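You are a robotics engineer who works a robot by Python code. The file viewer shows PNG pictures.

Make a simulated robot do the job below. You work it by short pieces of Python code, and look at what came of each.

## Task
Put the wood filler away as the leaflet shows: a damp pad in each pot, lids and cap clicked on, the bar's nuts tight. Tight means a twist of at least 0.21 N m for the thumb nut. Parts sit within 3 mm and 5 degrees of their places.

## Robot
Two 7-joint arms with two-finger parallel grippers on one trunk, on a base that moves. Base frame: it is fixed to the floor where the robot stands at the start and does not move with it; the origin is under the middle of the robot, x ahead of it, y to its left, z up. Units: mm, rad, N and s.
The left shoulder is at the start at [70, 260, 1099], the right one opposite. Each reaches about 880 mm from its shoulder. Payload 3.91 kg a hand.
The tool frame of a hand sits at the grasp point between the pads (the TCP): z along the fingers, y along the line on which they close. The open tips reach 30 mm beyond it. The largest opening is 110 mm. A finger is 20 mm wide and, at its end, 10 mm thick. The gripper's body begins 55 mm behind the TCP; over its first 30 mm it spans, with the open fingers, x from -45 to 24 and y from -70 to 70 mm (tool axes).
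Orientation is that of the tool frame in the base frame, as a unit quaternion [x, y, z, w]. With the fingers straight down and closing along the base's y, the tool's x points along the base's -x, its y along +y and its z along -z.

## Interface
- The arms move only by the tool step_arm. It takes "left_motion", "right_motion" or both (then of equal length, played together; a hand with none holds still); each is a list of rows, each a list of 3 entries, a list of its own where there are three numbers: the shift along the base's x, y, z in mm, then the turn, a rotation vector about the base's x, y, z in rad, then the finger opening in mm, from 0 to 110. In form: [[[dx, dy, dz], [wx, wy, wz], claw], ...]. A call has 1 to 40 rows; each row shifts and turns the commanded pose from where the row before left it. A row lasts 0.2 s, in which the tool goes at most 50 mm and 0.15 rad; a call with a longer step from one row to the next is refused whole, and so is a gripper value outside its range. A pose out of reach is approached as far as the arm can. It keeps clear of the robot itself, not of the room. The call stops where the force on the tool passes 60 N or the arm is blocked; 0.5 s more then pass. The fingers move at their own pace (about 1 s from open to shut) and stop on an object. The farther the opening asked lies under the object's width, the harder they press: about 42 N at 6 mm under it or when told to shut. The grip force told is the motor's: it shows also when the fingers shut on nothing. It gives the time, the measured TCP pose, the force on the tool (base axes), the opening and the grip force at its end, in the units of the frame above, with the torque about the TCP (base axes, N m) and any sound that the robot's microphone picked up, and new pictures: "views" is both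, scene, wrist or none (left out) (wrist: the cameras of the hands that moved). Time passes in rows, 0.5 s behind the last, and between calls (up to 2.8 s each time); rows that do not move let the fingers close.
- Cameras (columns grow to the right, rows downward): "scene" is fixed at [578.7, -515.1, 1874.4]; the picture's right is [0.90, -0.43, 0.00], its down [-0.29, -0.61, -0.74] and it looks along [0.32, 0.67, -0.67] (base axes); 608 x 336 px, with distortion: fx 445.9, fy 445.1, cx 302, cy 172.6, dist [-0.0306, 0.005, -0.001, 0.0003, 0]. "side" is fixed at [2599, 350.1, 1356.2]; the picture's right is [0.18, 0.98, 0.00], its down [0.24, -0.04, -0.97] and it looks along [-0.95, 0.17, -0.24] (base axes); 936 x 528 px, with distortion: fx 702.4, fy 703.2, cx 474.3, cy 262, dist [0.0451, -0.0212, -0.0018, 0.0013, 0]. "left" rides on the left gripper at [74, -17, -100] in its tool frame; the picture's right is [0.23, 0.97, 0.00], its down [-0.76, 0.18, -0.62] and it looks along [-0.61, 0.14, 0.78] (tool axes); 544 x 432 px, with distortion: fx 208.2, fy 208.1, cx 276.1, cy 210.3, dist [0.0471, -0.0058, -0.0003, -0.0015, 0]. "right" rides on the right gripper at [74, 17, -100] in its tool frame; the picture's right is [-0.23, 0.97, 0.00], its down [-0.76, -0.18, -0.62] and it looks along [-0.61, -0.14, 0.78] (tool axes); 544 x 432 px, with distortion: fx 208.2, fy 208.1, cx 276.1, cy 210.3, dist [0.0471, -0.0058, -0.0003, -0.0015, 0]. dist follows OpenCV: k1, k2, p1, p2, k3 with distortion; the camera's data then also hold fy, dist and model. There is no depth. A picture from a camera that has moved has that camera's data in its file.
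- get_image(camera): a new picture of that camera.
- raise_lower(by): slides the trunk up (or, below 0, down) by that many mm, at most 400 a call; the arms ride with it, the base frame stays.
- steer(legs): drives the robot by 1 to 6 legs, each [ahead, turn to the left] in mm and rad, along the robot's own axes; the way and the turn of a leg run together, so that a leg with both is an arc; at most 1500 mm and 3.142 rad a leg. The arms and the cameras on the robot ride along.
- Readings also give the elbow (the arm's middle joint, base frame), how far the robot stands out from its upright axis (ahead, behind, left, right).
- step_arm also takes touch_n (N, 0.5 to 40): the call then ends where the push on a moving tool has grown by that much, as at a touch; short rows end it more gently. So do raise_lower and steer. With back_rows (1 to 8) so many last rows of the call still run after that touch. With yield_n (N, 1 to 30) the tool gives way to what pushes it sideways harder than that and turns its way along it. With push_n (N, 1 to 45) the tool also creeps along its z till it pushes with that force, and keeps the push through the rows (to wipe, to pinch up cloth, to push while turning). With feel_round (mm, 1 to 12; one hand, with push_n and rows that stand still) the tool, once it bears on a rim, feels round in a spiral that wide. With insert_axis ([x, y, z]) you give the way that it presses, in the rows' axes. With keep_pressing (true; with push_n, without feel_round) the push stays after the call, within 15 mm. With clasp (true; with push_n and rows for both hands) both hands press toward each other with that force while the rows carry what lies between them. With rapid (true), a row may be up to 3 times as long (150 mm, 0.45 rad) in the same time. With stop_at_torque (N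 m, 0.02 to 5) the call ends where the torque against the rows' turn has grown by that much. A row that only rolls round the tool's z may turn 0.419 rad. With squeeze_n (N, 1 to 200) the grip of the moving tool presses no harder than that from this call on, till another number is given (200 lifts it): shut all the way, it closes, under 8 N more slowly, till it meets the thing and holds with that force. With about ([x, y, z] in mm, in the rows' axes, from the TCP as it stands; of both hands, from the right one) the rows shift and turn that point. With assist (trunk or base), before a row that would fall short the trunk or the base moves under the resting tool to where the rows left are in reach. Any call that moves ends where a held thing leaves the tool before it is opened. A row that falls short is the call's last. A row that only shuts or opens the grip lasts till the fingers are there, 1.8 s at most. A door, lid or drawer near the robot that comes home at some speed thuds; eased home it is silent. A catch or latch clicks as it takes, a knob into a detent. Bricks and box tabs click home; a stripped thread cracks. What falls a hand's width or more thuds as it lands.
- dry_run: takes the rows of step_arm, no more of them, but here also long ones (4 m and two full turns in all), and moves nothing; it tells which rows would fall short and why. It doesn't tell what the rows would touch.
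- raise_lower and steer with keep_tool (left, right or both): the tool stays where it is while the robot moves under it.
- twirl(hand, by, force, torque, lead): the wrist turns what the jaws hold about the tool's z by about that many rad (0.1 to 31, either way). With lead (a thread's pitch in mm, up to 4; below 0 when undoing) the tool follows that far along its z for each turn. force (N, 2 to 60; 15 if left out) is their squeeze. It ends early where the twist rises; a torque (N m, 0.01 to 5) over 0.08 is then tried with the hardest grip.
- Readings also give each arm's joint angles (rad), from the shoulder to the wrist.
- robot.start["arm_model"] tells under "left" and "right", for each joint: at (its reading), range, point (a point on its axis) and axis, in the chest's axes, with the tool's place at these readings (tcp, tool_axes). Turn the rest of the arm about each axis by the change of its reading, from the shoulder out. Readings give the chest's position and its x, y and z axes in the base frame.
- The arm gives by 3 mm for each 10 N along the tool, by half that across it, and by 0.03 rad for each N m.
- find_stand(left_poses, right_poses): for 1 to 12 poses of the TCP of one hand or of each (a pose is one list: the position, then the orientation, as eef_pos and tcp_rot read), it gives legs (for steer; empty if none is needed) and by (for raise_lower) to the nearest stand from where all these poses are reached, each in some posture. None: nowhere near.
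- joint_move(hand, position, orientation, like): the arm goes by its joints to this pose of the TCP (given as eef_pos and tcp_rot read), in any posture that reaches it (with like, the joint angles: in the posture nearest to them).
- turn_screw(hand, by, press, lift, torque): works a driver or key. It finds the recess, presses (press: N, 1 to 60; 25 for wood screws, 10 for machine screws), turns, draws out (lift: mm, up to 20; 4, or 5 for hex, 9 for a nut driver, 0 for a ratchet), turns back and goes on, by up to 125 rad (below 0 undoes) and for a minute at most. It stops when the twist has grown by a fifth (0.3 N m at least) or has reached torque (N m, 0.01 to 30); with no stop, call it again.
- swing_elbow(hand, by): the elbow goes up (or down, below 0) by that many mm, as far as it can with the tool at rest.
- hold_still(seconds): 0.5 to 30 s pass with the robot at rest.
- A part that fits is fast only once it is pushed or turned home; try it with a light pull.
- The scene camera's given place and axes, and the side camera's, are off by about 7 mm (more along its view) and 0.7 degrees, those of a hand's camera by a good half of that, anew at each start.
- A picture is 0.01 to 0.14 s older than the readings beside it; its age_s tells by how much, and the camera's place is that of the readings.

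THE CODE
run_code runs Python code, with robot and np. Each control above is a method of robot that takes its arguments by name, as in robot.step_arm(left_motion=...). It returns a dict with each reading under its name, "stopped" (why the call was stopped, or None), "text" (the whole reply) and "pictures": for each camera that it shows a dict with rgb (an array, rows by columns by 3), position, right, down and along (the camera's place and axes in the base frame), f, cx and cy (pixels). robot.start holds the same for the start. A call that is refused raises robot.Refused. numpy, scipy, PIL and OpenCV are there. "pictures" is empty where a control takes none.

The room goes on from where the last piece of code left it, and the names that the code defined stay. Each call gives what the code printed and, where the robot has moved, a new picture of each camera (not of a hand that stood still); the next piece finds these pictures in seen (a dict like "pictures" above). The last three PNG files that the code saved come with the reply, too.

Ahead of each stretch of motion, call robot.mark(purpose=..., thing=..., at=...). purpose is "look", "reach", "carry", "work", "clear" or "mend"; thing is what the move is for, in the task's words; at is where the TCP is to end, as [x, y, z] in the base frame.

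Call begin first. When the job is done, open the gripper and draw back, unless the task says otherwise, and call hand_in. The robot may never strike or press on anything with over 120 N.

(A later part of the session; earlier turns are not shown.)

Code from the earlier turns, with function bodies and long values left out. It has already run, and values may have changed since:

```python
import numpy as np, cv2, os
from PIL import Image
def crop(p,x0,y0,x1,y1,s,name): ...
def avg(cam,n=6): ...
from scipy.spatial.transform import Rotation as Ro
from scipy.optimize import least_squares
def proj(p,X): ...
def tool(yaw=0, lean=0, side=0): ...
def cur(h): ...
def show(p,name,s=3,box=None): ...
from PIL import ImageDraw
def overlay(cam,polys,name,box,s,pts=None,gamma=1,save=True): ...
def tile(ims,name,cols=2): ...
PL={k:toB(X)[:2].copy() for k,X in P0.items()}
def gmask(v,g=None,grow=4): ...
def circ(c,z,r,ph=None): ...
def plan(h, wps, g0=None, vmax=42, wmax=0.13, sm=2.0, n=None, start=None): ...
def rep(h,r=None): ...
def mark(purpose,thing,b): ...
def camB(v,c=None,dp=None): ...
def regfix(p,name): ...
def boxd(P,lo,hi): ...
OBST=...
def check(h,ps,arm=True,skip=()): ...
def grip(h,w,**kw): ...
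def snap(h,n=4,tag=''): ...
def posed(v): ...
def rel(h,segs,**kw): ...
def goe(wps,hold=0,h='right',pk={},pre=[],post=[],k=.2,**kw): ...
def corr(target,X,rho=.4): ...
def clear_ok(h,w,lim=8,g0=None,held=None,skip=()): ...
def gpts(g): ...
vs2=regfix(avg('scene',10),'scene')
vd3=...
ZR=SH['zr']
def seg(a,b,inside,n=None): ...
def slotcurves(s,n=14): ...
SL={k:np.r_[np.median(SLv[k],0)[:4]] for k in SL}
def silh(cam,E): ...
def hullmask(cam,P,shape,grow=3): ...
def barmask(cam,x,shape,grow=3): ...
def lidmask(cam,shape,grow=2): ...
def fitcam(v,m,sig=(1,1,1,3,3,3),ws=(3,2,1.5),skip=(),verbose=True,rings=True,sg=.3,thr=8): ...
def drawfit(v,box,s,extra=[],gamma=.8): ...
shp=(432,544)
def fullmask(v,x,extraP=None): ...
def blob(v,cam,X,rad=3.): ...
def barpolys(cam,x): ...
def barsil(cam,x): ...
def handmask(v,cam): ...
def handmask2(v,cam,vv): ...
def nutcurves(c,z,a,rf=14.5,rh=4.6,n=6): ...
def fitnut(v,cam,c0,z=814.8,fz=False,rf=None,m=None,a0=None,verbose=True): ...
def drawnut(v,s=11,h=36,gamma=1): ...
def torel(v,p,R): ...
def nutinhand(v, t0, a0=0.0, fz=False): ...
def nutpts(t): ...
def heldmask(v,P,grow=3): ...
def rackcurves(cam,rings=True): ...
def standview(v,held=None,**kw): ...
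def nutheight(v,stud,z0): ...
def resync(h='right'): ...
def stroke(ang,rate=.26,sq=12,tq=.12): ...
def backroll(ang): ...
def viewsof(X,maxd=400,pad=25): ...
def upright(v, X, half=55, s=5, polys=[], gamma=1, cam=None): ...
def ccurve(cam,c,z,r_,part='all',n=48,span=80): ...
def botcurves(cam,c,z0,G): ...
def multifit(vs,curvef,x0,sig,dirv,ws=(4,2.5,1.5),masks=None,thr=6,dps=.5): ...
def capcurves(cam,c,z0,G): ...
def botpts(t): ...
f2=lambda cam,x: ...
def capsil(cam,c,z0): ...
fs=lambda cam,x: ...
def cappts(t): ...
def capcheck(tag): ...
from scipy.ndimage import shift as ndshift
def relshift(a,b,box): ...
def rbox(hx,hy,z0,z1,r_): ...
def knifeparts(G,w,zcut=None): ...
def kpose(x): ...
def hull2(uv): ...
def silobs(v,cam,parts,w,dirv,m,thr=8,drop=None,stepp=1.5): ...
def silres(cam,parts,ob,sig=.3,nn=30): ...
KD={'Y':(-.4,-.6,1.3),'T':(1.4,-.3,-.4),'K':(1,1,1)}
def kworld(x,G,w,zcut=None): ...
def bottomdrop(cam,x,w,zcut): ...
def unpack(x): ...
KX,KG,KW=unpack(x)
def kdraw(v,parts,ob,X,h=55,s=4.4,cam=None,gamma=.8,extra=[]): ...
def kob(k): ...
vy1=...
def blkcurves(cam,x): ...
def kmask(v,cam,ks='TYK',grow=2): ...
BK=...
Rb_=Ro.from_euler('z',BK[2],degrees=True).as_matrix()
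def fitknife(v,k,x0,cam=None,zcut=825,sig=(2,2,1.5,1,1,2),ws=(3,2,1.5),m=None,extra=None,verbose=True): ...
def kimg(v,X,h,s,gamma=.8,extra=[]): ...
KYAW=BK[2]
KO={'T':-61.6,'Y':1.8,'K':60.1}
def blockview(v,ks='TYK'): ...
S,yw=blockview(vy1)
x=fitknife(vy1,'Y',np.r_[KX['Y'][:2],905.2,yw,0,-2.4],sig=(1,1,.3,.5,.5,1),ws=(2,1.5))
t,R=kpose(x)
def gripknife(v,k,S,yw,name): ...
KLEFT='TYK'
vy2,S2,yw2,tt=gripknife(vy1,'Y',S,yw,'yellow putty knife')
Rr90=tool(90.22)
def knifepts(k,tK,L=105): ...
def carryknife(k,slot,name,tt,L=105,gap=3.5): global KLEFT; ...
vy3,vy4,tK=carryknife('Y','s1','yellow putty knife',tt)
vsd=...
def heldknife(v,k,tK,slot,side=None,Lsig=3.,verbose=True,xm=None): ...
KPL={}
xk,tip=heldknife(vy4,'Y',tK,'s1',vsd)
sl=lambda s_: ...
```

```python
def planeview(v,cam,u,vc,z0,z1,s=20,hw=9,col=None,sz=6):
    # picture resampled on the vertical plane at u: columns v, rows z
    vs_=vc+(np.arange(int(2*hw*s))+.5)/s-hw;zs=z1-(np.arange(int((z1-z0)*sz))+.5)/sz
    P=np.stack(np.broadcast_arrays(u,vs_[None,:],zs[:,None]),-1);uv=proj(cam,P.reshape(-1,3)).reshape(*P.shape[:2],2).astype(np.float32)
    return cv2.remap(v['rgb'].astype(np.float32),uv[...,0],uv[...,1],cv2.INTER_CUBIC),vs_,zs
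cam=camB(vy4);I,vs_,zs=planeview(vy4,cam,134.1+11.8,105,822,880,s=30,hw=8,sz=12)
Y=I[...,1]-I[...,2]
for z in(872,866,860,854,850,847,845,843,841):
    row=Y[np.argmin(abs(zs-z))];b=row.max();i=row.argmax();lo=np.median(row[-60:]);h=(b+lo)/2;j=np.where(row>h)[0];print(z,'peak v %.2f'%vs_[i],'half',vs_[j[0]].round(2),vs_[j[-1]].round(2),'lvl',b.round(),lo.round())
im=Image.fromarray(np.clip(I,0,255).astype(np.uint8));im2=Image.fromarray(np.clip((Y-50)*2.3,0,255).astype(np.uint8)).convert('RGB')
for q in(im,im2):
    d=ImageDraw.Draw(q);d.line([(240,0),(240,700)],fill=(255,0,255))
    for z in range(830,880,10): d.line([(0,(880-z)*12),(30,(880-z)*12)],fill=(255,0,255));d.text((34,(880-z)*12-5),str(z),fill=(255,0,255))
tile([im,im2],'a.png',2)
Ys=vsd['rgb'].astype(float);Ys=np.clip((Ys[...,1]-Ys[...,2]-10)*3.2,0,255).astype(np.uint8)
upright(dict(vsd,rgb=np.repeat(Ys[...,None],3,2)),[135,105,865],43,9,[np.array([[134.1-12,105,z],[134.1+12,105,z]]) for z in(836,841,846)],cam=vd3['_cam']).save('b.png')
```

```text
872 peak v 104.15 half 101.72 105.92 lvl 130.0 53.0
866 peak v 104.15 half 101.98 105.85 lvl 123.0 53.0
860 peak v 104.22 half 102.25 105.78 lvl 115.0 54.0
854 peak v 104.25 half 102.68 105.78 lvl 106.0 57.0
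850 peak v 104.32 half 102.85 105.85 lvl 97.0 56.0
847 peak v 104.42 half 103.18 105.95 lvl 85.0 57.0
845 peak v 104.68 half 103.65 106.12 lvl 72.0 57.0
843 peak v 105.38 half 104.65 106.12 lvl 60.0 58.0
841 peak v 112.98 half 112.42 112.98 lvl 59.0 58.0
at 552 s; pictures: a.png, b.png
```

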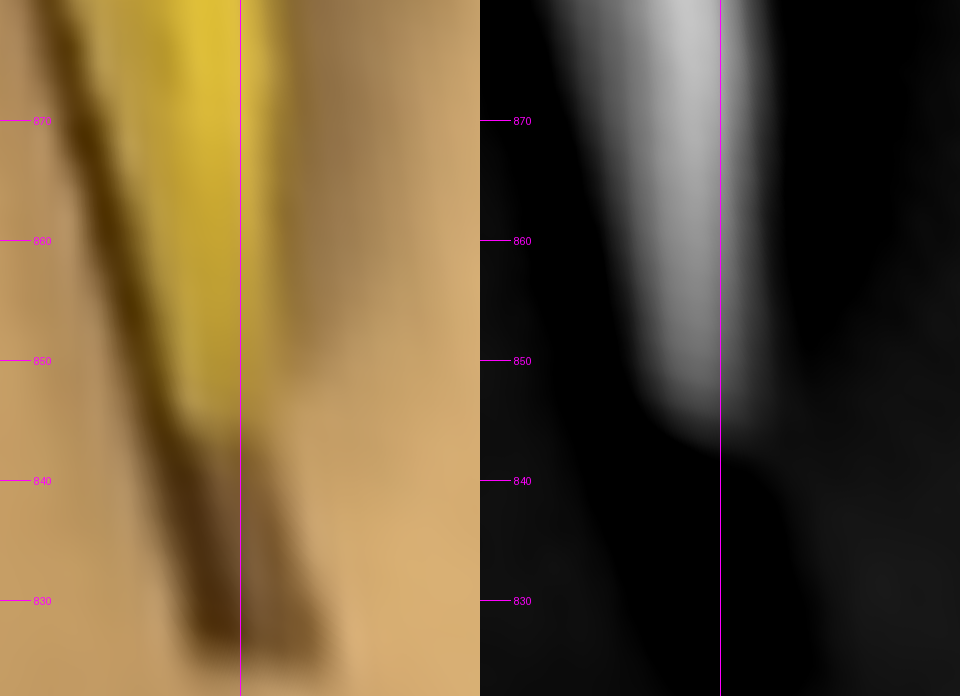

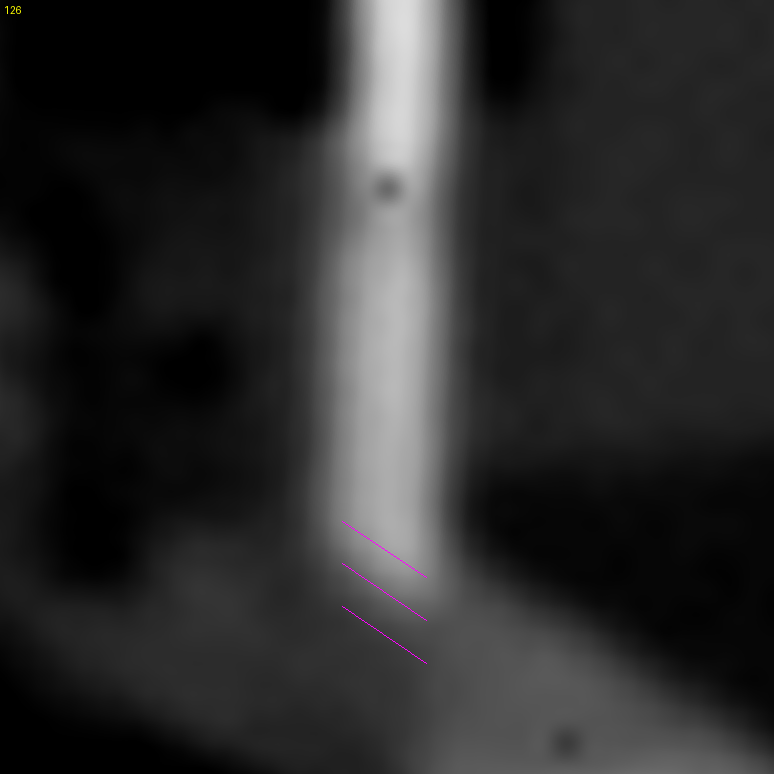

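```python
KG['L']=-99.5
p0,R0=posed(vy4);tipT=R0.T@(np.array([133.8,104.35,841.6])-p0);print('tip in tool',tipT)
def knifeview(k,tag,tipT,slot):
    v=snap('right',10,tag);p0,R0=posed(v);F=np.diag([1.,-1,-1]);cam=camB(v);m=np.zeros(shp,np.uint8)
    xw_=np.r_[p0+R0@(tipT+[0,0,KG['L']]),Ro.from_matrix(R0@F).as_euler('zyx',degrees=True)]
    for P in kworld(xw_,KG,KW[k]): m|=hullmask(cam,P,shp,3)
    for kk,c in KPL.items():
        for P in kworld(c,KG,KW[kk]): m|=hullmask(cam,P,shp,4)
    m|=hullmask(cam,np.vstack([circ(PL['wB'],z,17.5) for z in(832,903)]),shp,2)
    v['xm']=m;p0,R0=standview(v,None,verbose=False);del v['xm'];tip=p0+R0@tipT
    print('tip',tip.round(2),'err',(tip[:2]-SL[slot][:2]).round(2),'tilt',np.degrees(R0[:2,2]).round(2),'yaw',np.degrees(np.arctan2(-R0[1,1],-R0[0,1])).round(2),'sd',np.sqrt(np.diag(v['_cov']))[:3].round(2))
    cam=camB(v);xw_=np.r_[p0+R0@(tipT+[0,0,KG['L']]),Ro.from_matrix(R0@F).as_euler('zyx',degrees=True)]
    edge=tip+np.array([[KW[k],0,33],[KW[k],0,0],[-KW[k],0,0]])
    c=proj(cam,tip+[8,0,10])[0];overlay(cam,sl(slot)+[edge],'kv.png',np.r_[c-[24,30],c+[24,30]].astype(int),14,None,.8)
    return v,tip
def toslot(v,tipT,slot,name,gap=3.,rho=.7,R=None):
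    R=Rr90 if R is None else R
    pt=np.r_[SL[slot][:2],ZR+gap]-R@tipT;d,rv=torel(v,pt,R);d0=d.copy();d[:2]=corr(pt[:2],posed(v)[0],rho=rho);print('d',d0,d,np.degrees(rv))
    mark('carry',name,pt);r=rel('right',[(d,3,0,rv)],touch_n=3);rep('right');return r
toslot(vy4,tipT,'s1','yellow putty knife');vy5,tip=knifeview('Y','Y5',tipT,'s1')
```

```text
tip in tool [ 0.79 -0.01 85.8 ]
d [ 0.83  0.8  -6.81] [ 0.69  0.64 -6.81] [-0.15 -0.39  0.18]
right t 553.2 p [134.47 105.09 919.9 ] yaw 90.49 z [0.47 0.02] F [ 0.51 -0.34  0.8 ] M [ 0.    0.01 -0.02] w 11.3 gf 24.9
   meas-cmd [-0.78 -0.43  0.1 ]
right t 553.2 p [134.47 105.09 919.9 ] yaw 90.49 z [0.47 0.02] F [ 0.51 -0.34  0.8 ] M [ 0.    0.01 -0.02] w 11.3 gf 24.9
tip [135.48 105.19 834.55] err [0.27 0.26] tilt [0.42 0.01] yaw 90.52 sd [0.26 0.28 0.29]
at 553 s; pictures: scene, right, side, kv.png
```

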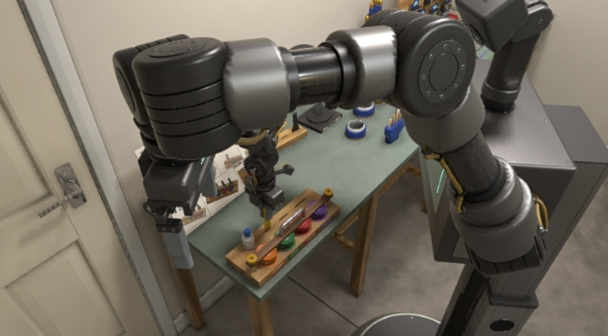

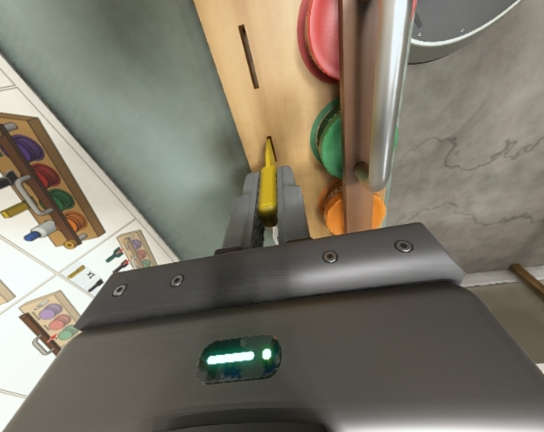

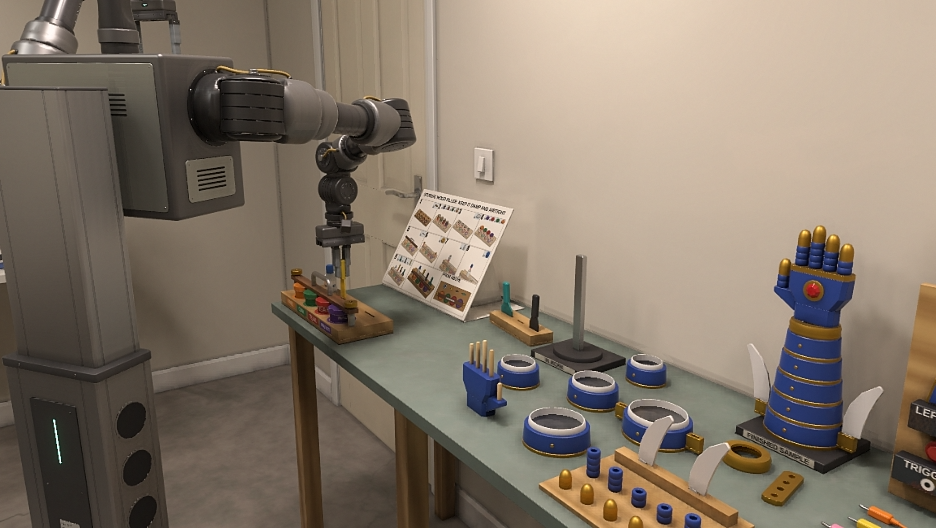

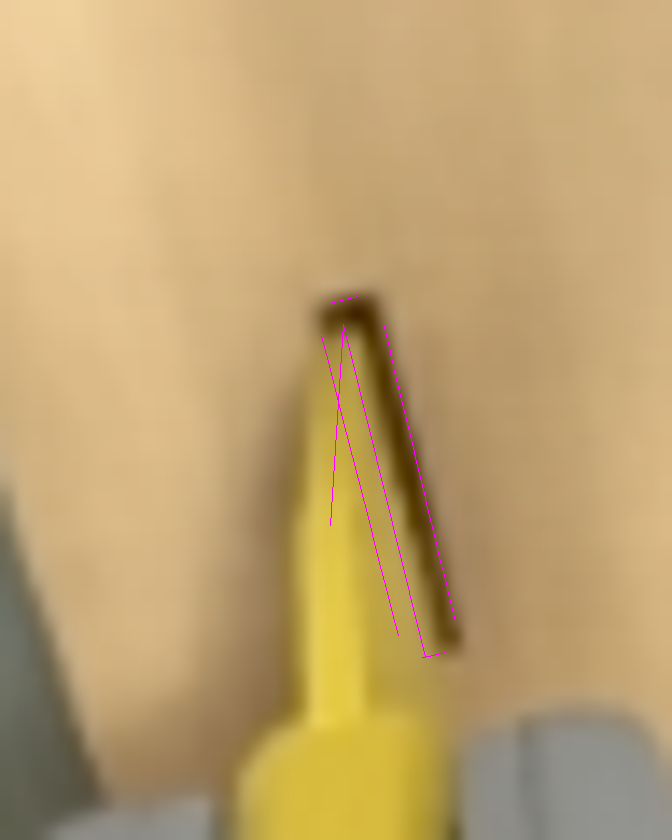

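```python
def sinkknife(k,tip,tipT,slot,name,kc=.7):
    e=np.clip((SL[slot][:2]-tip[:2])*kc,-1,1);mark('carry',name,cur('right')[0]+[0,0,810-tip[2]]);g=tip[2]-ZR
    r=rel('right',[([*e,-1],1),([0,0,-g-2],5),([0,0,-13],6),([0,0,-12],9)],touch_n=4);print(r['stopped']);rep('right')
    return knifeview(k,k+'in',tipT,slot)
vy6,tip=sinkknife('Y',tip,tipT,'s1','yellow putty knife')
```

```text
right t 557.4 p [134.98 105.74 896.4 ] yaw 90.49 z [0.47 0.02] F [ 0.68 -0.19  0.5 ] M [ 0.02 -0.01 -0.01] w 11.3 gf 25.4
  >> stopped in row 19 (right hand): the force on the tool changed by as much as was asked; the commanded pose now lies on the row's line, as far along as the tool got ["stopped in row 19 (right hand): the force on the tool changed by as much as was asked; the commanded pose now lies on the row's line, as far along as the tool got"]
   meas-cmd [-0.08  0.4  -0.53]
stopped in row 19 (right hand): the force on the tool changed by as much as was asked; the commanded pose now lies on the row's line, as far along as the tool got
right t 557.4 p [134.98 105.74 896.4 ] yaw 90.49 z [0.47 0.02] F [ 0.68 -0.19  0.5 ] M [ 0.02 -0.01 -0.01] w 11.3 gf 25.4
tip [134.86 105.   809.59] err [-0.35  0.07] tilt [ 0.44 -0.08] yaw 90.5 sd [0.19 0.24 0.25]
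at 557 s; pictures: scene, right, side, kv.png
```

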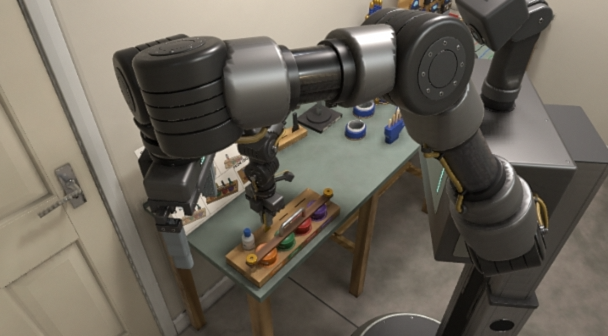

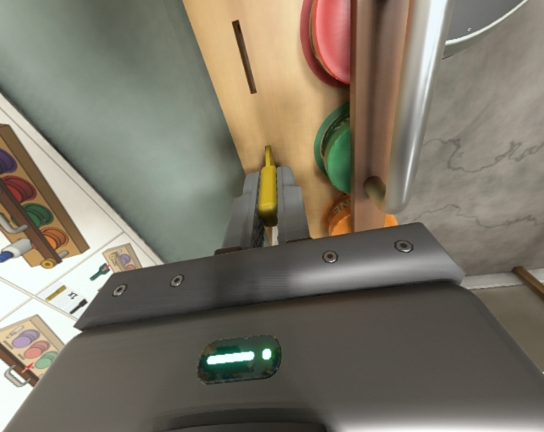

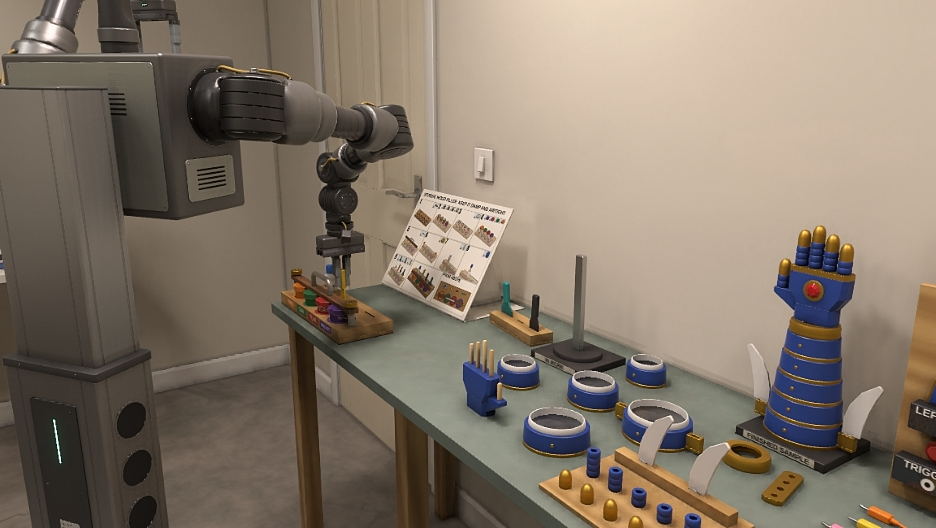

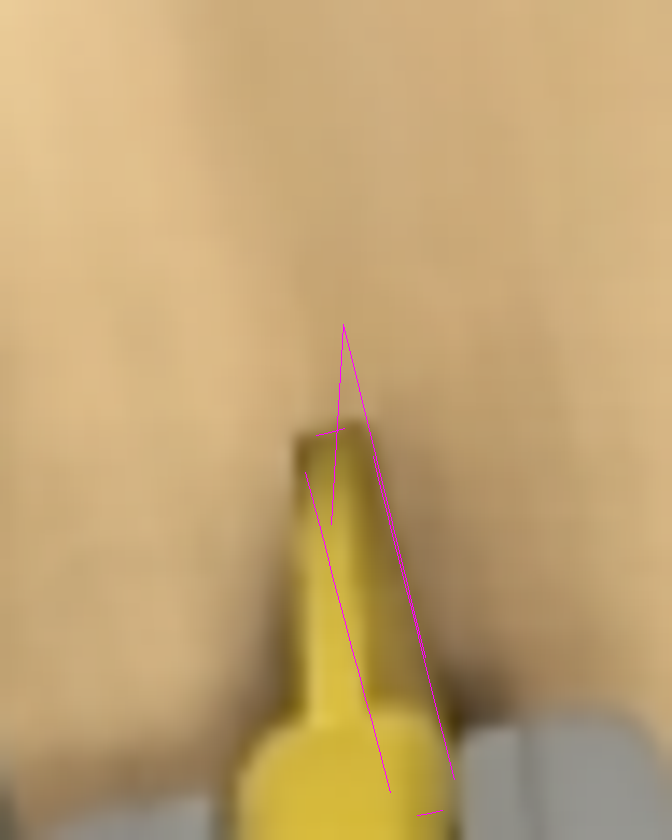

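```python
def leaveknife(k,slot,name,nxt,nname):
    mark('clear',name,cur('right')[0]);r=grip('right',30);rep('right')
    c=SL[slot][:2].copy();KPL[k]=np.r_[c,909.5,.22,0,0];OBST['p'+k]=lambda P,c=c,w_=KW[k]:np.minimum(boxd(P,[c[0]-10,c[1]-10,855],[c[0]+10,c[1]+10,910]),boxd(P,[c[0]-w_,c[1]-4,830],[c[0]+w_,c[1]+4,858]))
    v=snap('right',8,k+'free')
    if nxt is None: return v,None
    Rk=tool(90+KYAW);s_=BK[:2]+(Rb_@[KO[nxt],0,0])[:2];hk=np.r_[s_+(KX[nxt][:2]-s_)*[0,.3],928];p0=cur('right')[0]
    w=[(p0+[0,0,56],None,30,22),([max(hk[0]-70,425),275,955],Rk,34),(hk+[-3,-8,26],Rk,34),(hk,Rk,34,14)]
    ps=plan('right',w,g0=30);check('right',ps[3:],skip=('table',))
    if not clear_ok('right',w,lim=3,g0=30,skip=('table',)): return v,None
    mark('reach',nname,hk);r=goe(w,hold=1);print(r['stopped']);rep('right');print(r['right_joint angles'])
    return v,snap('right',8,nxt+'hover')
vy7,vk1=leaveknife('Y','s1','yellow putty knife','K','black putty knife')
if vk1 is not None:
    show(vk1,'a.png',2);S,yw=blockview(vk1,KLEFT)
    x=fitknife(vk1,'K',np.r_[KX['K'][:2],905.2,yw,0,-2.4],sig=(1,1,.3,.5,.5,1),ws=(2,1.5));t,R=kpose(x);print('slot',S['K'],'blade at 816',(t+R@[0,0,816-t[2]]).round(2))
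    tile([kimg(vk1,[*x[:2],870],45,9),overlay(camB(vy7),[],'',(225,130,315,240),7.3,None,.8,False)],'b.png',2)
```

```text
right t 557.9 p [134.88 106.01 896.2 ] yaw 90.49 z [0.47 0.02] F [0.17 0.14 0.5 ] M [ 0.02 -0.02 -0.01] w 30.4 gf 0.1
   meas-cmd [-0.19  0.67 -0.73]
right t 557.9 p [134.88 106.01 896.2 ] yaw 90.49 z [0.47 0.02] F [0.17 0.14 0.5 ] M [ 0.02 -0.02 -0.01] w 30.4 gf 0.1
{'post': (34, 'hand', 16), 'bottle': (63, 'hand', 0), 'pots': (49, 'hand', 0), 'bar': (36, 'hand', 0), 'kK': (5, 'hand', 14), 'pY': (3, 'hand', 0)} ikerr 0.0 q [ 1.54  0.99 -2.15  0.95 -1.04  0.32  0.79]
elbow [ 623.85  162.88 1293.18] j5 [ 551.85  361.21 1191.59] j6 [ 571.18  376.44 1118.02] reach 611.5324599718767
clear {'post': (34, 19), 'pots': (17, 0), 'bar': (30, 0), 'rack': (34, 0), 'kK': (5, 17), 'pY': (3, 3)}
right t 562.2 p [572.31 378.22 927.  ] yaw 83.14 z [-0.06 -0.22] F [ 0.28  0.64 -0.7 ] M [-0.01  0.04 -0.02] w 33.3 gf 0.1
   meas-cmd [ 0.72  1.69 -1.79]
None
right t 562.2 p [572.31 378.22 927.  ] yaw 83.14 z [-0.06 -0.22] F [ 0.28  0.64 -0.7 ] M [-0.01  0.04 -0.02] w 33.3 gf 0.1
[1.515, 0.979, -2.114, 0.918, -1.065, 0.319, 0.757]
[511.49 382.61  -6.97] +- [1.99 0.27 0.11] rms 0.14
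K [571.12 379.99 905.15  -7.34  -0.05  -2.92] +- [0.23 0.13 0.3  0.53 0.44 0.25] [57, 11] rms 0.46
slot [571.14 375.32] blade at 816 [571.2  375.45 816.12]
at 562 s; pictures: scene, right, side, a.png, b.png
```

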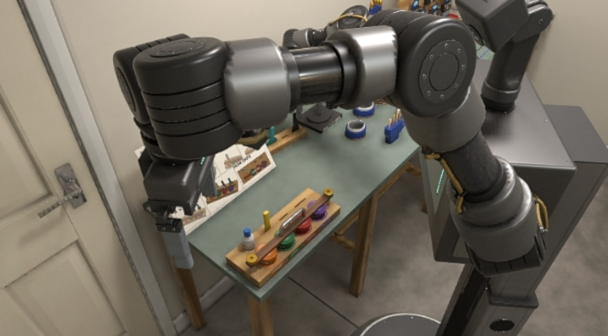

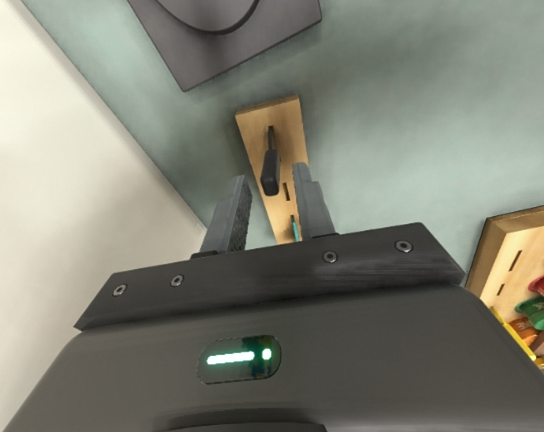

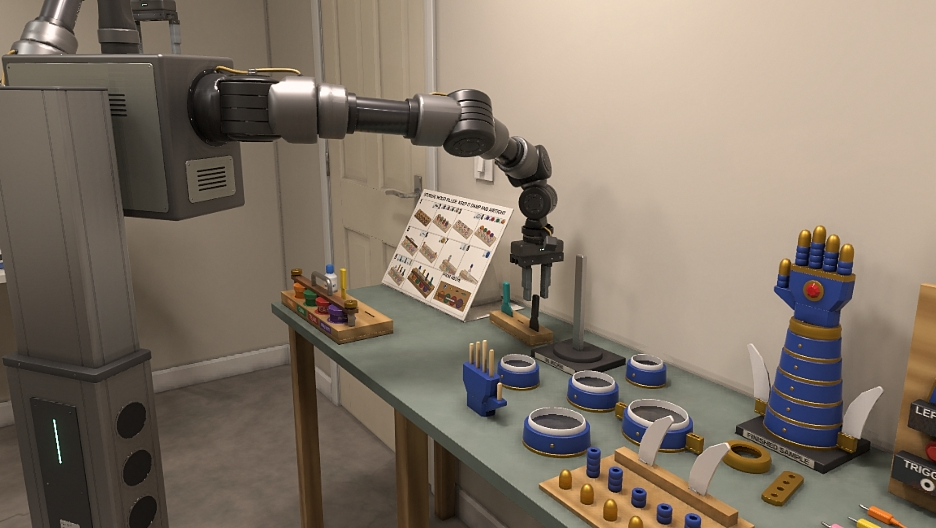

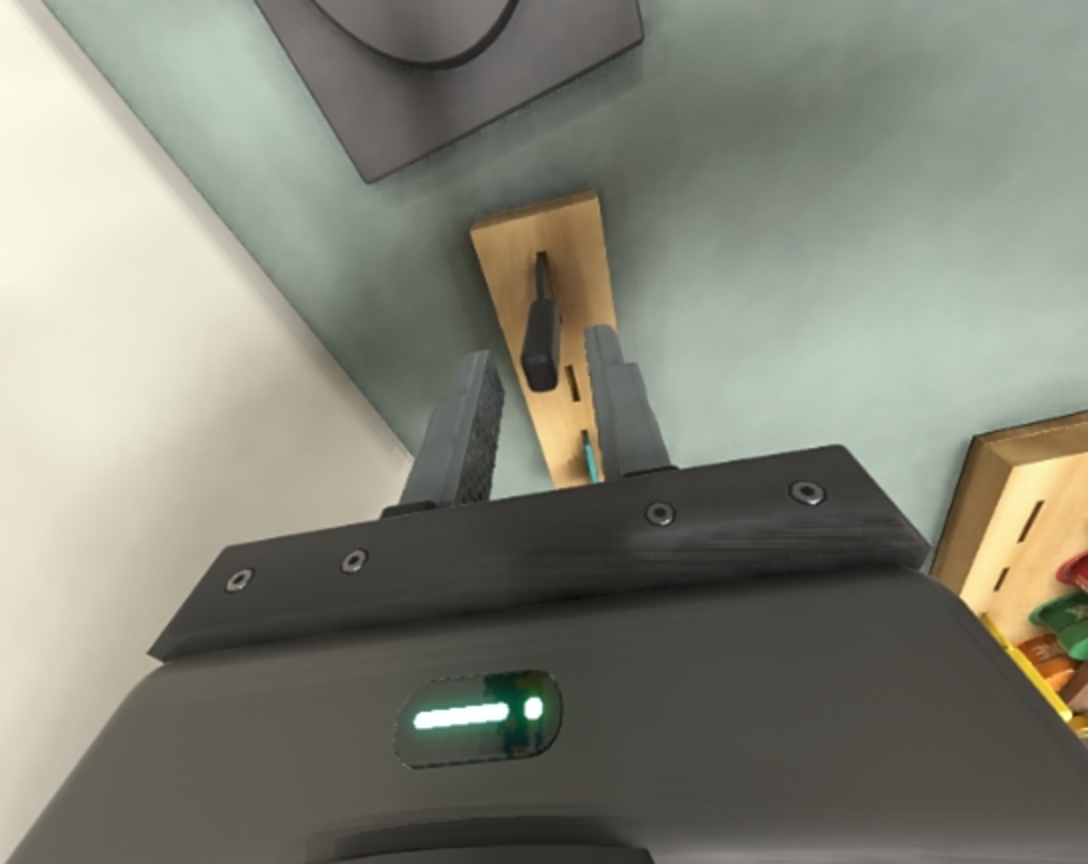

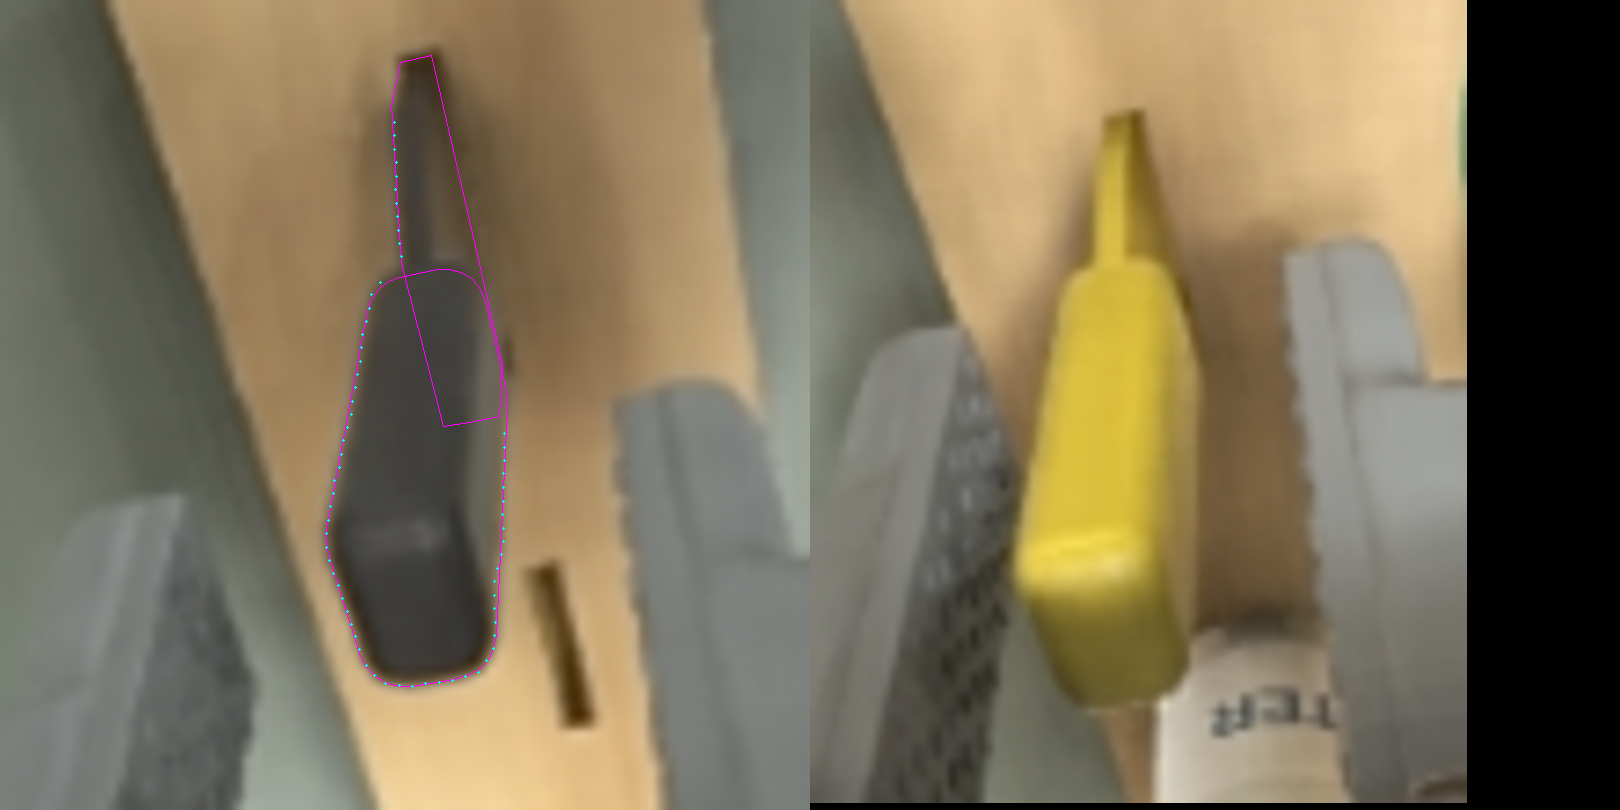

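```python
vk2,S2,yw2,tt=gripknife(vk1,'K',S,(yw+KYAW)/2,'black putty knife')
x=fitknife(vk2,'K',np.r_[x[:2],905.2,yw,0,-2.9],sig=(1.5,1.5,.4,.5,.3,1),ws=(3,1.5));t,R=kpose(x);p0,R0=posed(vk2);tk2=R0.T@(t+R@[0,0,816-t[2]]-p0);print('blade in tool',tk2.round(2))
kimg(vk2,[*x[:2],870],55,8).save('b.png')
```

```text
d [ -0.5   -2.2  -34.29] [ 0.15  0.   -0.07]
right t 563.7 p [569.05 374.09 891.9 ] yaw 82.80 z [-0.11  0.03] F [ 0.   0.  -0.5] M [ 0.05 -0.    0.01] w 26.3 gf 0.0
   meas-cmd [-2.04 -0.24 -2.6 ]
None
right t 563.7 p [569.05 374.09 891.9 ] yaw 82.80 z [-0.11  0.03] F [ 0.   0.  -0.5] M [ 0.05 -0.    0.01] w 26.3 gf 0.0
[511.42 382.08  -6.88] +- [1.99 0.28 0.12] rms 0.27
slot in tool [ 2.45 -1.61 76.41] yaw diff 0.2819633725638795
K [571.15 379.49 905.32  -6.96  -0.09  -3.16] +- [0.34 0.18 0.38 0.4  0.3  0.24] [44, 16] rms 0.54
blade in tool [ 2.69 -1.33 76.27]
at 564 s; pictures: scene, right, side, b.png
```

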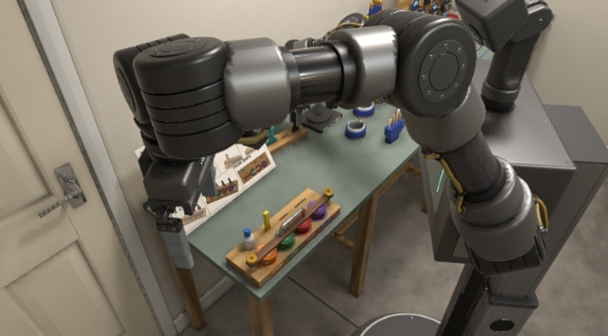

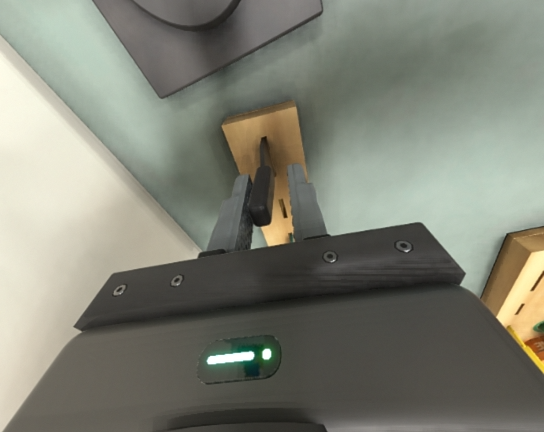

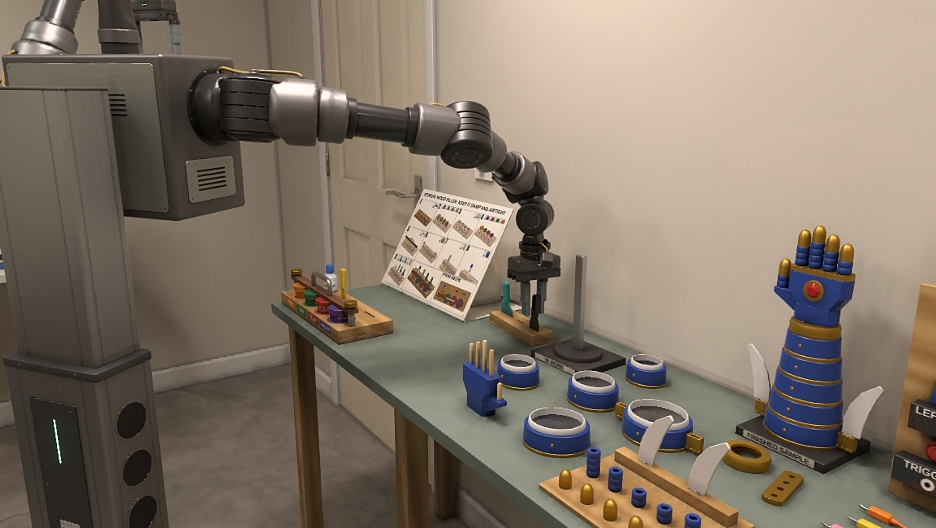

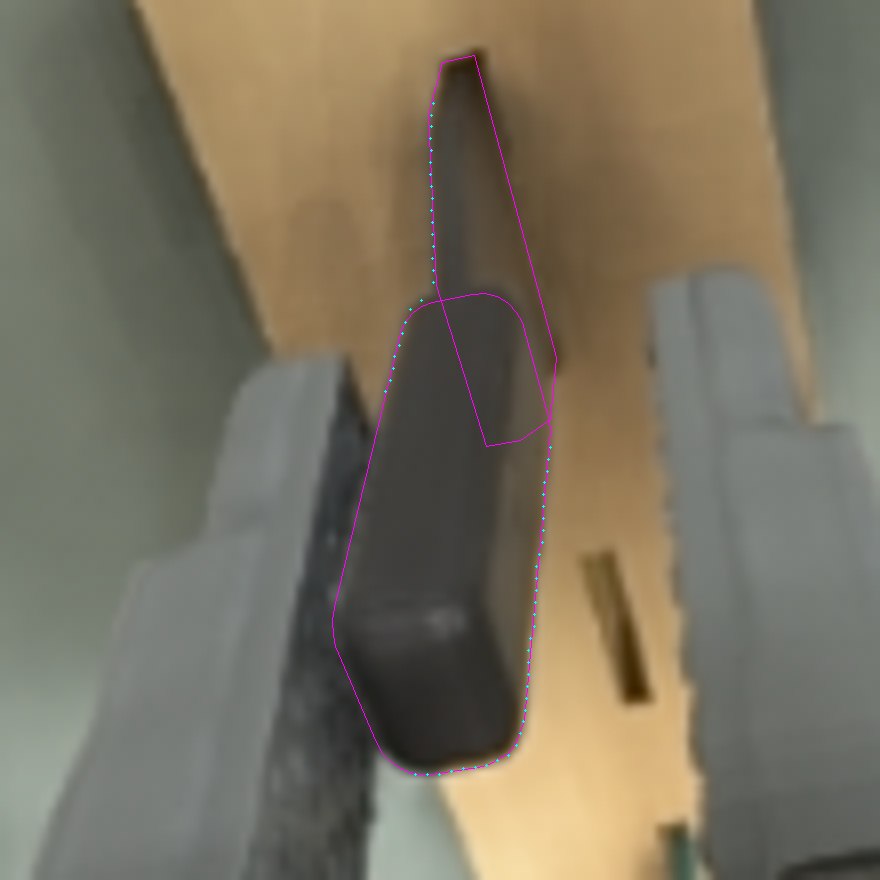

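```python
r=rel('right',[([1.3,1.1,0],1,22)])
vk2b=snap('right',8,'Kat2');x=fitknife(vk2b,'K',np.r_[x[:2],905.2,yw,0,-2.9],sig=(1.5,1.5,.4,.5,.3,1),ws=(3,1.5));t,R=kpose(x);p0,R0=posed(vk2b);tk2=R0.T@(t+R@[0,0,816-t[2]]-p0);print('blade in tool',tk2.round(2))
def tipfromgrip(v3,k,tk2):
    p0,R0=posed(v3);x0=np.r_[(p0+R0@tk2)[:2],905.2,KYAW,0,0];x=fitknife(v3,k,x0,sig=(1,.5,.4,.3,.3,.3),ws=(2,1.2),m=gmask(v3,grow=0));t,R=kpose(x);tp=R0.T@(t+R@[0,0,KG['L']]-p0);print('tip in tool (grip view)',tp.round(2));return tp
vk3,vk4,tK=carryknife('K','s2','black putty knife',tk2,L=99.5,gap=7)
if vk4 is not None:
    tp=tipfromgrip(vk3,'K',tk2);tipT=np.array([(tp[0]+tk2[0])/2,0,tp[2]]);print(tipT)
    vk4,tip=knifeview('K','K4',tipT,'s2');show(vk4,'a.png',2)
```

```text
right t 564.3 p [572.08 374.49 892.7 ] yaw 82.80 z [-0.11  0.03] F [0.13 0.05 0.3 ] M [-0.03 -0.01  0.01] w 22.1 gf 0.0
   meas-cmd [-0.31 -0.93 -1.8 ]
K [570.46 374.38 905.21  -6.88  -0.02   3.65] +- [0.53 1.55 0.39 0.52 0.3  1.63] [4, 13] rms 2.2
blade in tool [-1.8  -5.29 77.27]
right t 565.3 p [572.04 375.38 893.  ] yaw 82.80 z [-0.11  0.03] F [ 0.29 -0.57  0.1 ] M [-0.01  0.   -0.01] w 11.5 gf 25.2
   meas-cmd [-0.35 -0.04 -1.5 ]
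right t 565.3 p [572.04 375.38 893.  ] yaw 82.80 z [-0.11  0.03] F [ 0.29 -0.57  0.1 ] M [-0.01  0.   -0.01] w 11.5 gf 25.2
top in tool [ -1.8    0.   -12.51]
hover [206.89 105.29 925.78]
clear {'post': (33, 0), 'pots': (38, 19), 'bar': (42, 19), 'rack': (7, 19), 'pY': (40, 19)}
right t 569.7 p [206.81 106.05 925.9 ] yaw 90.37 z [-0.36 -0.04] F [-0.36 -0.06  0.  ] M [-0.02  0.02 -0.03] w 11.5 gf 25.0
   meas-cmd [-0.46  0.7  -1.15]
None
right t 569.7 p [206.81 106.05 925.9 ] yaw 90.37 z [-0.36 -0.04] F [-0.36 -0.06  0.  ] M [-0.02  0.02 -0.03] w 11.5 gf 25.0
[1.475, 0.442, -1.894, 1.738, -1.218, -0.145, 1.887]
K [571.42 380.29 905.04  -6.77  -0.05   0.11] +- [0.47 0.41 0.47 0.31 0.31 0.34] [4, 11] rms 1.2
tip in tool (grip view) [-0.96 -4.71 87.15]
[-1.38  0.   87.15]
tip [204.63 105.78 839.19] err [-0.46  0.5 ] tilt [-0.3  -0.15] yaw 90.29 sd [0.27 0.28 0.26]
at 570 s; pictures: scene, right, side, kv.png, a.png
```

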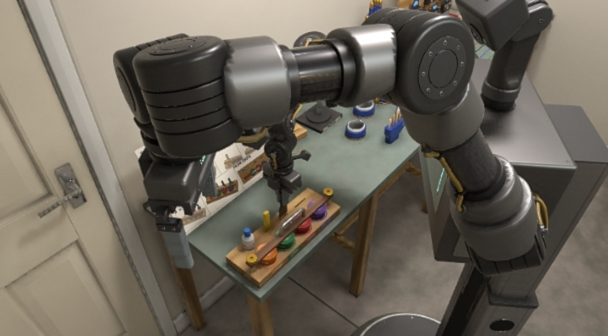

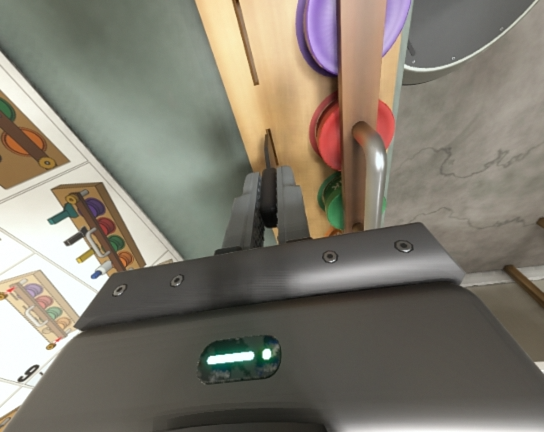

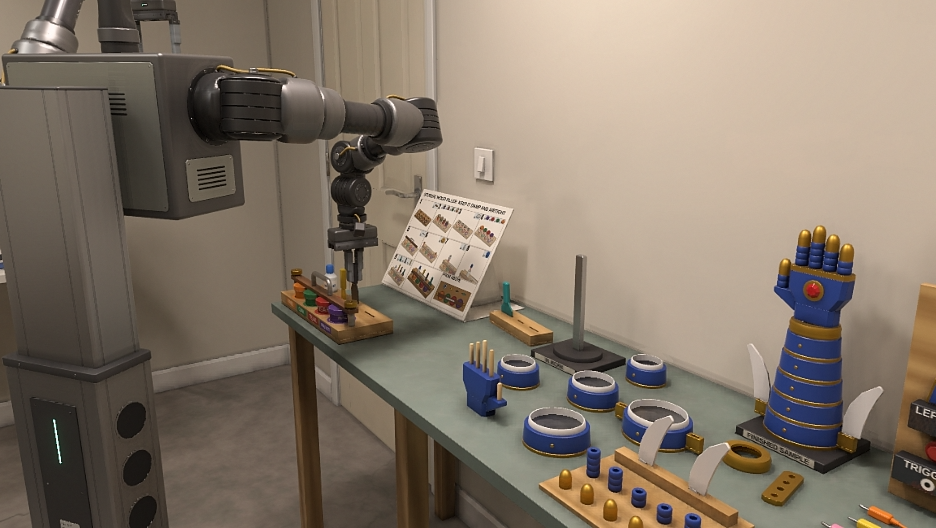

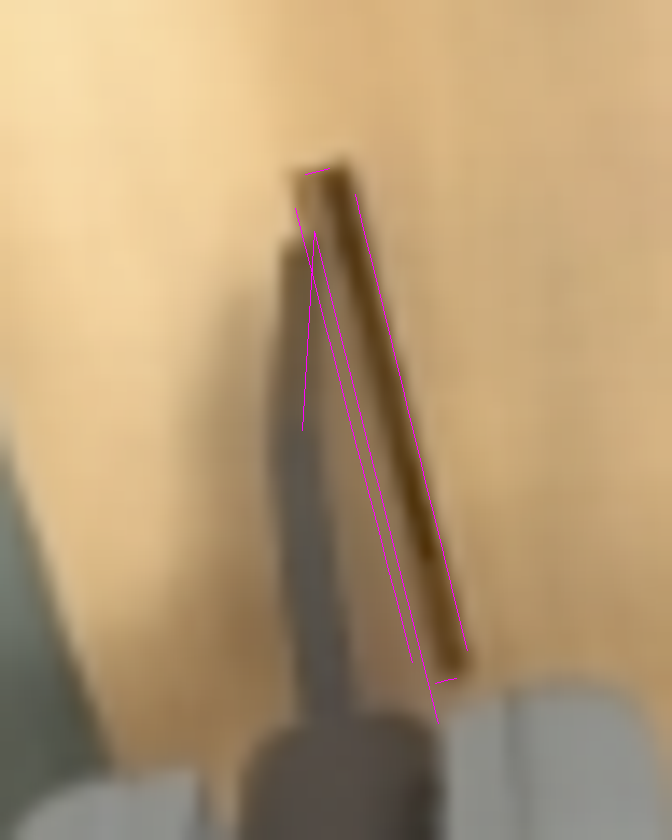

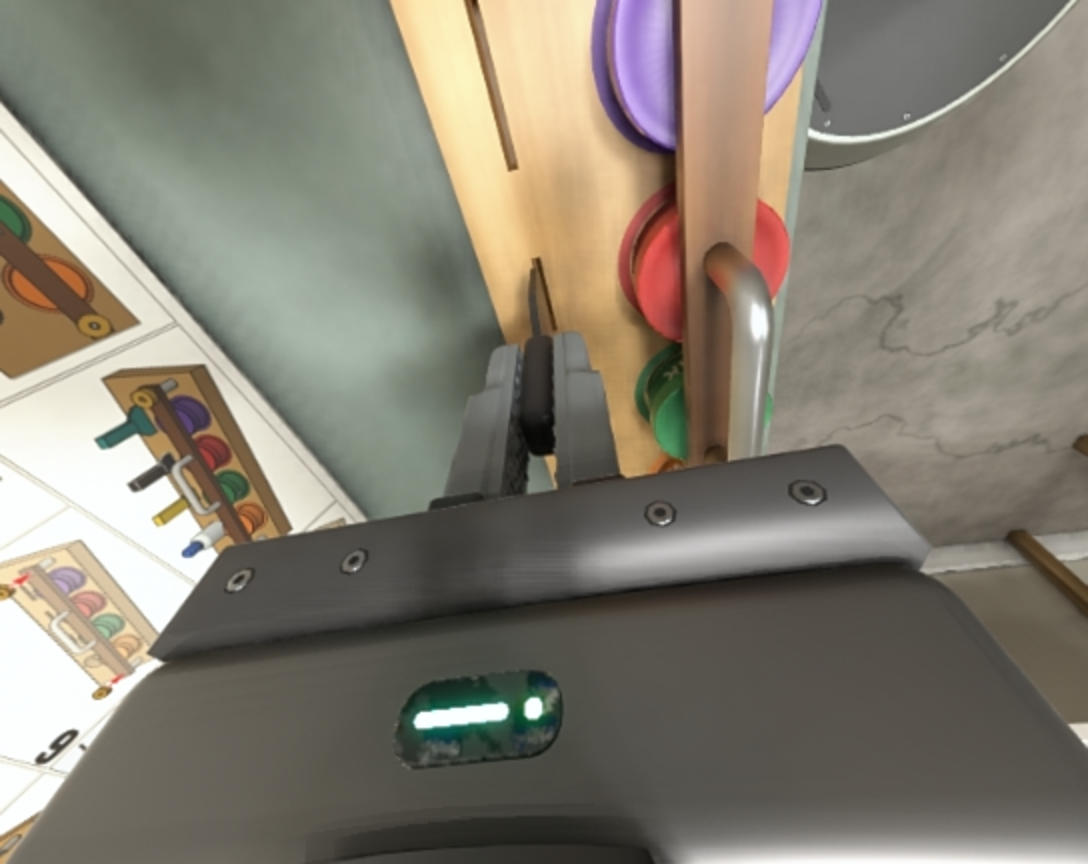

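```python
def edgeline(v,k,tip,chan,name='a.png'):
    cam=camB(v);I,vs_,zs=planeview(v,cam,tip[0]+KW[k],tip[1],tip[2]-14,tip[2]+44,s=30,hw=8,sz=12)
    Y=I@np.array(chan,float)
    for dz in(30,24,18,12,8,5,3):
        row=Y[np.argmin(abs(zs-tip[2]-dz))];c=slice(150,360);i=row[c].argmax()+150;g=np.gradient(row)
        print(dz,'peak %.2f'%vs_[i],'far side edge %.2f'%vs_[i+g[i:i+110].argmin()],'near side edge %.2f'%vs_[i-110+g[i-110:i].argmax()])
    im=Image.fromarray(np.clip(I,0,255).astype(np.uint8));Yn=(Y-Y.min())/(Y.max()-Y.min())*255;im2=Image.fromarray(Yn.astype(np.uint8)).convert('RGB')
    for q in(im,im2):
        d=ImageDraw.Draw(q);d.line([(240,0),(240,700)],fill=(255,0,255))
        for dz in range(-10,41,5): y=(44-dz)*12;d.line([(200 if dz==0 else 0,y),(280 if dz==0 else 30,y)],fill=(255,0,255));d.text((34,y-5),str(dz),fill=(255,0,255))
    tile([im,im2],name,2);return Y,vs_,zs
Y,vs_,zs=edgeline(vk4,'K',tip,(-1,-.3,.6))
col=Y[:,255:285].mean(1);g=np.gradient(col);i=np.argmin(g[400:640])+400;print('corner at dz',zs[i]-tip[2])
# slot in the tool at the moment of the grip, from the block's end edge and empty slot
def blk2(c,x):
    cs=blkcurves(c,np.r_[x[:3],BK[3:]]);cc=np.r_[x[:2],BK[5]];R=Ro.from_euler('z',x[2],degrees=True).as_matrix();T=lambda a,b:cc+R@[a,b,0]
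    cs['r']=seg(T(BK[3],-BK[4]+3),T(BK[3],BK[4]-3),R@[-1,0,0],20);return cs
for v in(vk1,vk2,vk2b,vk3):
    x,cs_,obs=multifit([v],blk2,BK[:3],[2,2,.3],{'b':(-1,.1,.8),'f':(-1,.1,.8),'l':(-1,.1,.8),'r':(-1,-1,-.7)},masks=[gmask(v)|kmask(v,camB(v),'TK',3)],ws=(3,1.5),dps=.01)
    R=Ro.from_euler('z',x[2],degrees=True).as_matrix();p0,R0=posed(v);print(v['tag'],'slot in tool',(R0.T@(np.r_[x[:2],805.7]+R@[KO['K'],0,0]-p0)).round(2),p0.round(2))
```

```text
30 peak 106.46 far side edge 107.60 near side edge 105.03
24 peak 106.56 far side edge 107.76 near side edge 104.50
18 peak 105.90 far side edge 107.90 near side edge 104.80
12 peak 102.80 far side edge 103.30 near side edge 101.60
8 peak 103.00 far side edge 103.60 near side edge 102.03
5 peak 103.30 far side edge 104.06 near side edge 102.13
3 peak 103.43 far side edge 104.26 near side edge 102.03
corner at dz 1.7916666666666288
[510.78 382.69  -6.97] +- [0.09 0.12 0.11] rms 0.2
Khover slot in tool [ -1.04   3.08 121.6 ] [571.83 378.65 927.29]
[510.56 382.16  -6.86] +- [0.08 0.14 0.11] rms 0.26
Kat slot in tool [ 1.6  -1.59 86.71] [568.59 373.54 892.41]
[511.04 382.55  -6.96] +- [0.08 0.18 0.14] rms 0.33
Kat2 slot in tool [-0.97 -0.56 87.75] [571.77 374.51 893.44]
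[511.52 383.26  -7.04] +- [0.09 0.13 0.11] rms 0.25
Kgrip slot in tool [-0.74 -0.12 86.99] [572.05 375.62 892.69]
at 570 s; pictures: a.png
```

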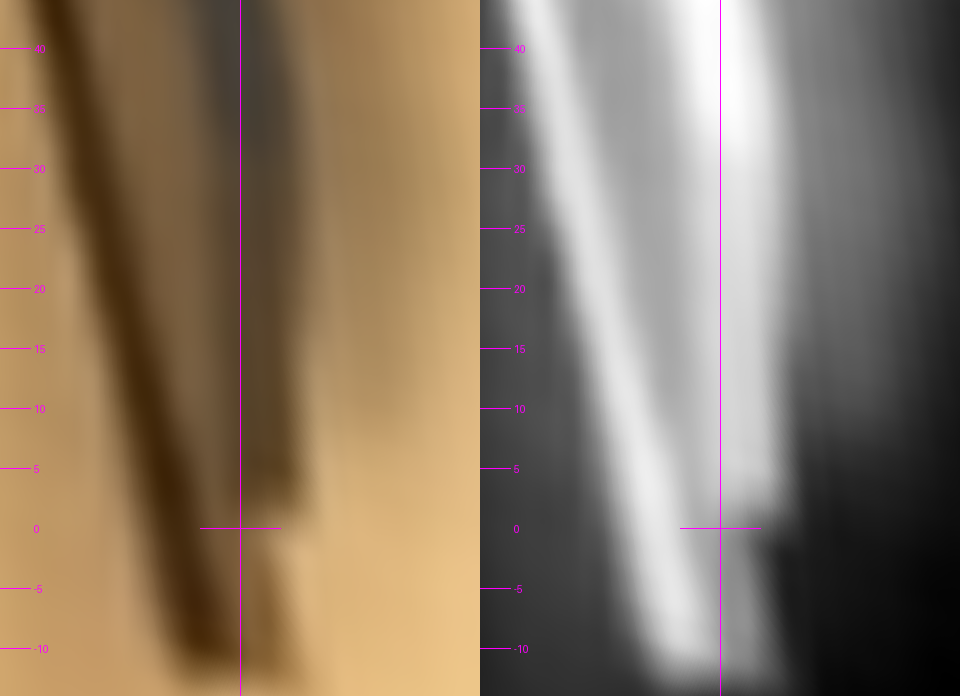

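```python
p0,R0=posed(vk4);tipT=np.array([-1.1,-.85,87.1]);tip=p0+R0@tipT;print(tip)
vs4=regfix(avg('scene',12),'scene');cs=vs2['_cam'];xw_=np.r_[tip+[.5,-.6,99.5],.3,.3,.4]
def shiftcheck(v,cs):
    X=np.array([[285,105.5,ZR]]);return relshift2(vs2,v,(292,186,312,199))
def relshift2(a,b,box):
    x0,y0,x1,y1=box;A=a['rgb'].astype(np.float64).mean(2);B=b['rgb'].astype(np.float64).mean(2)
    s=least_squares(lambda p:(ndshift(B[y0-8:y1+8,x0-8:x1+8],(-p[1],-p[0]),order=3)[8:-8,8:-8]*p[2]+p[3]-A[y0:y1,x0:x1]).ravel(),[.1,.1,1,0],diff_step=1e-3);return s.x.round(2)
print(shiftcheck(vs4,cs))
kdraw(vs4,kworld(xw_,KG,KW['K']),None,tip+[0,0,20],45,10,cam=cs,extra=sl('s2')+sl('s3')).save('a.png')
```

```text
[204.9  106.63 839.23]
[ -0.52   0.17   0.4  108.81]
at 570 s; pictures: a.png
```

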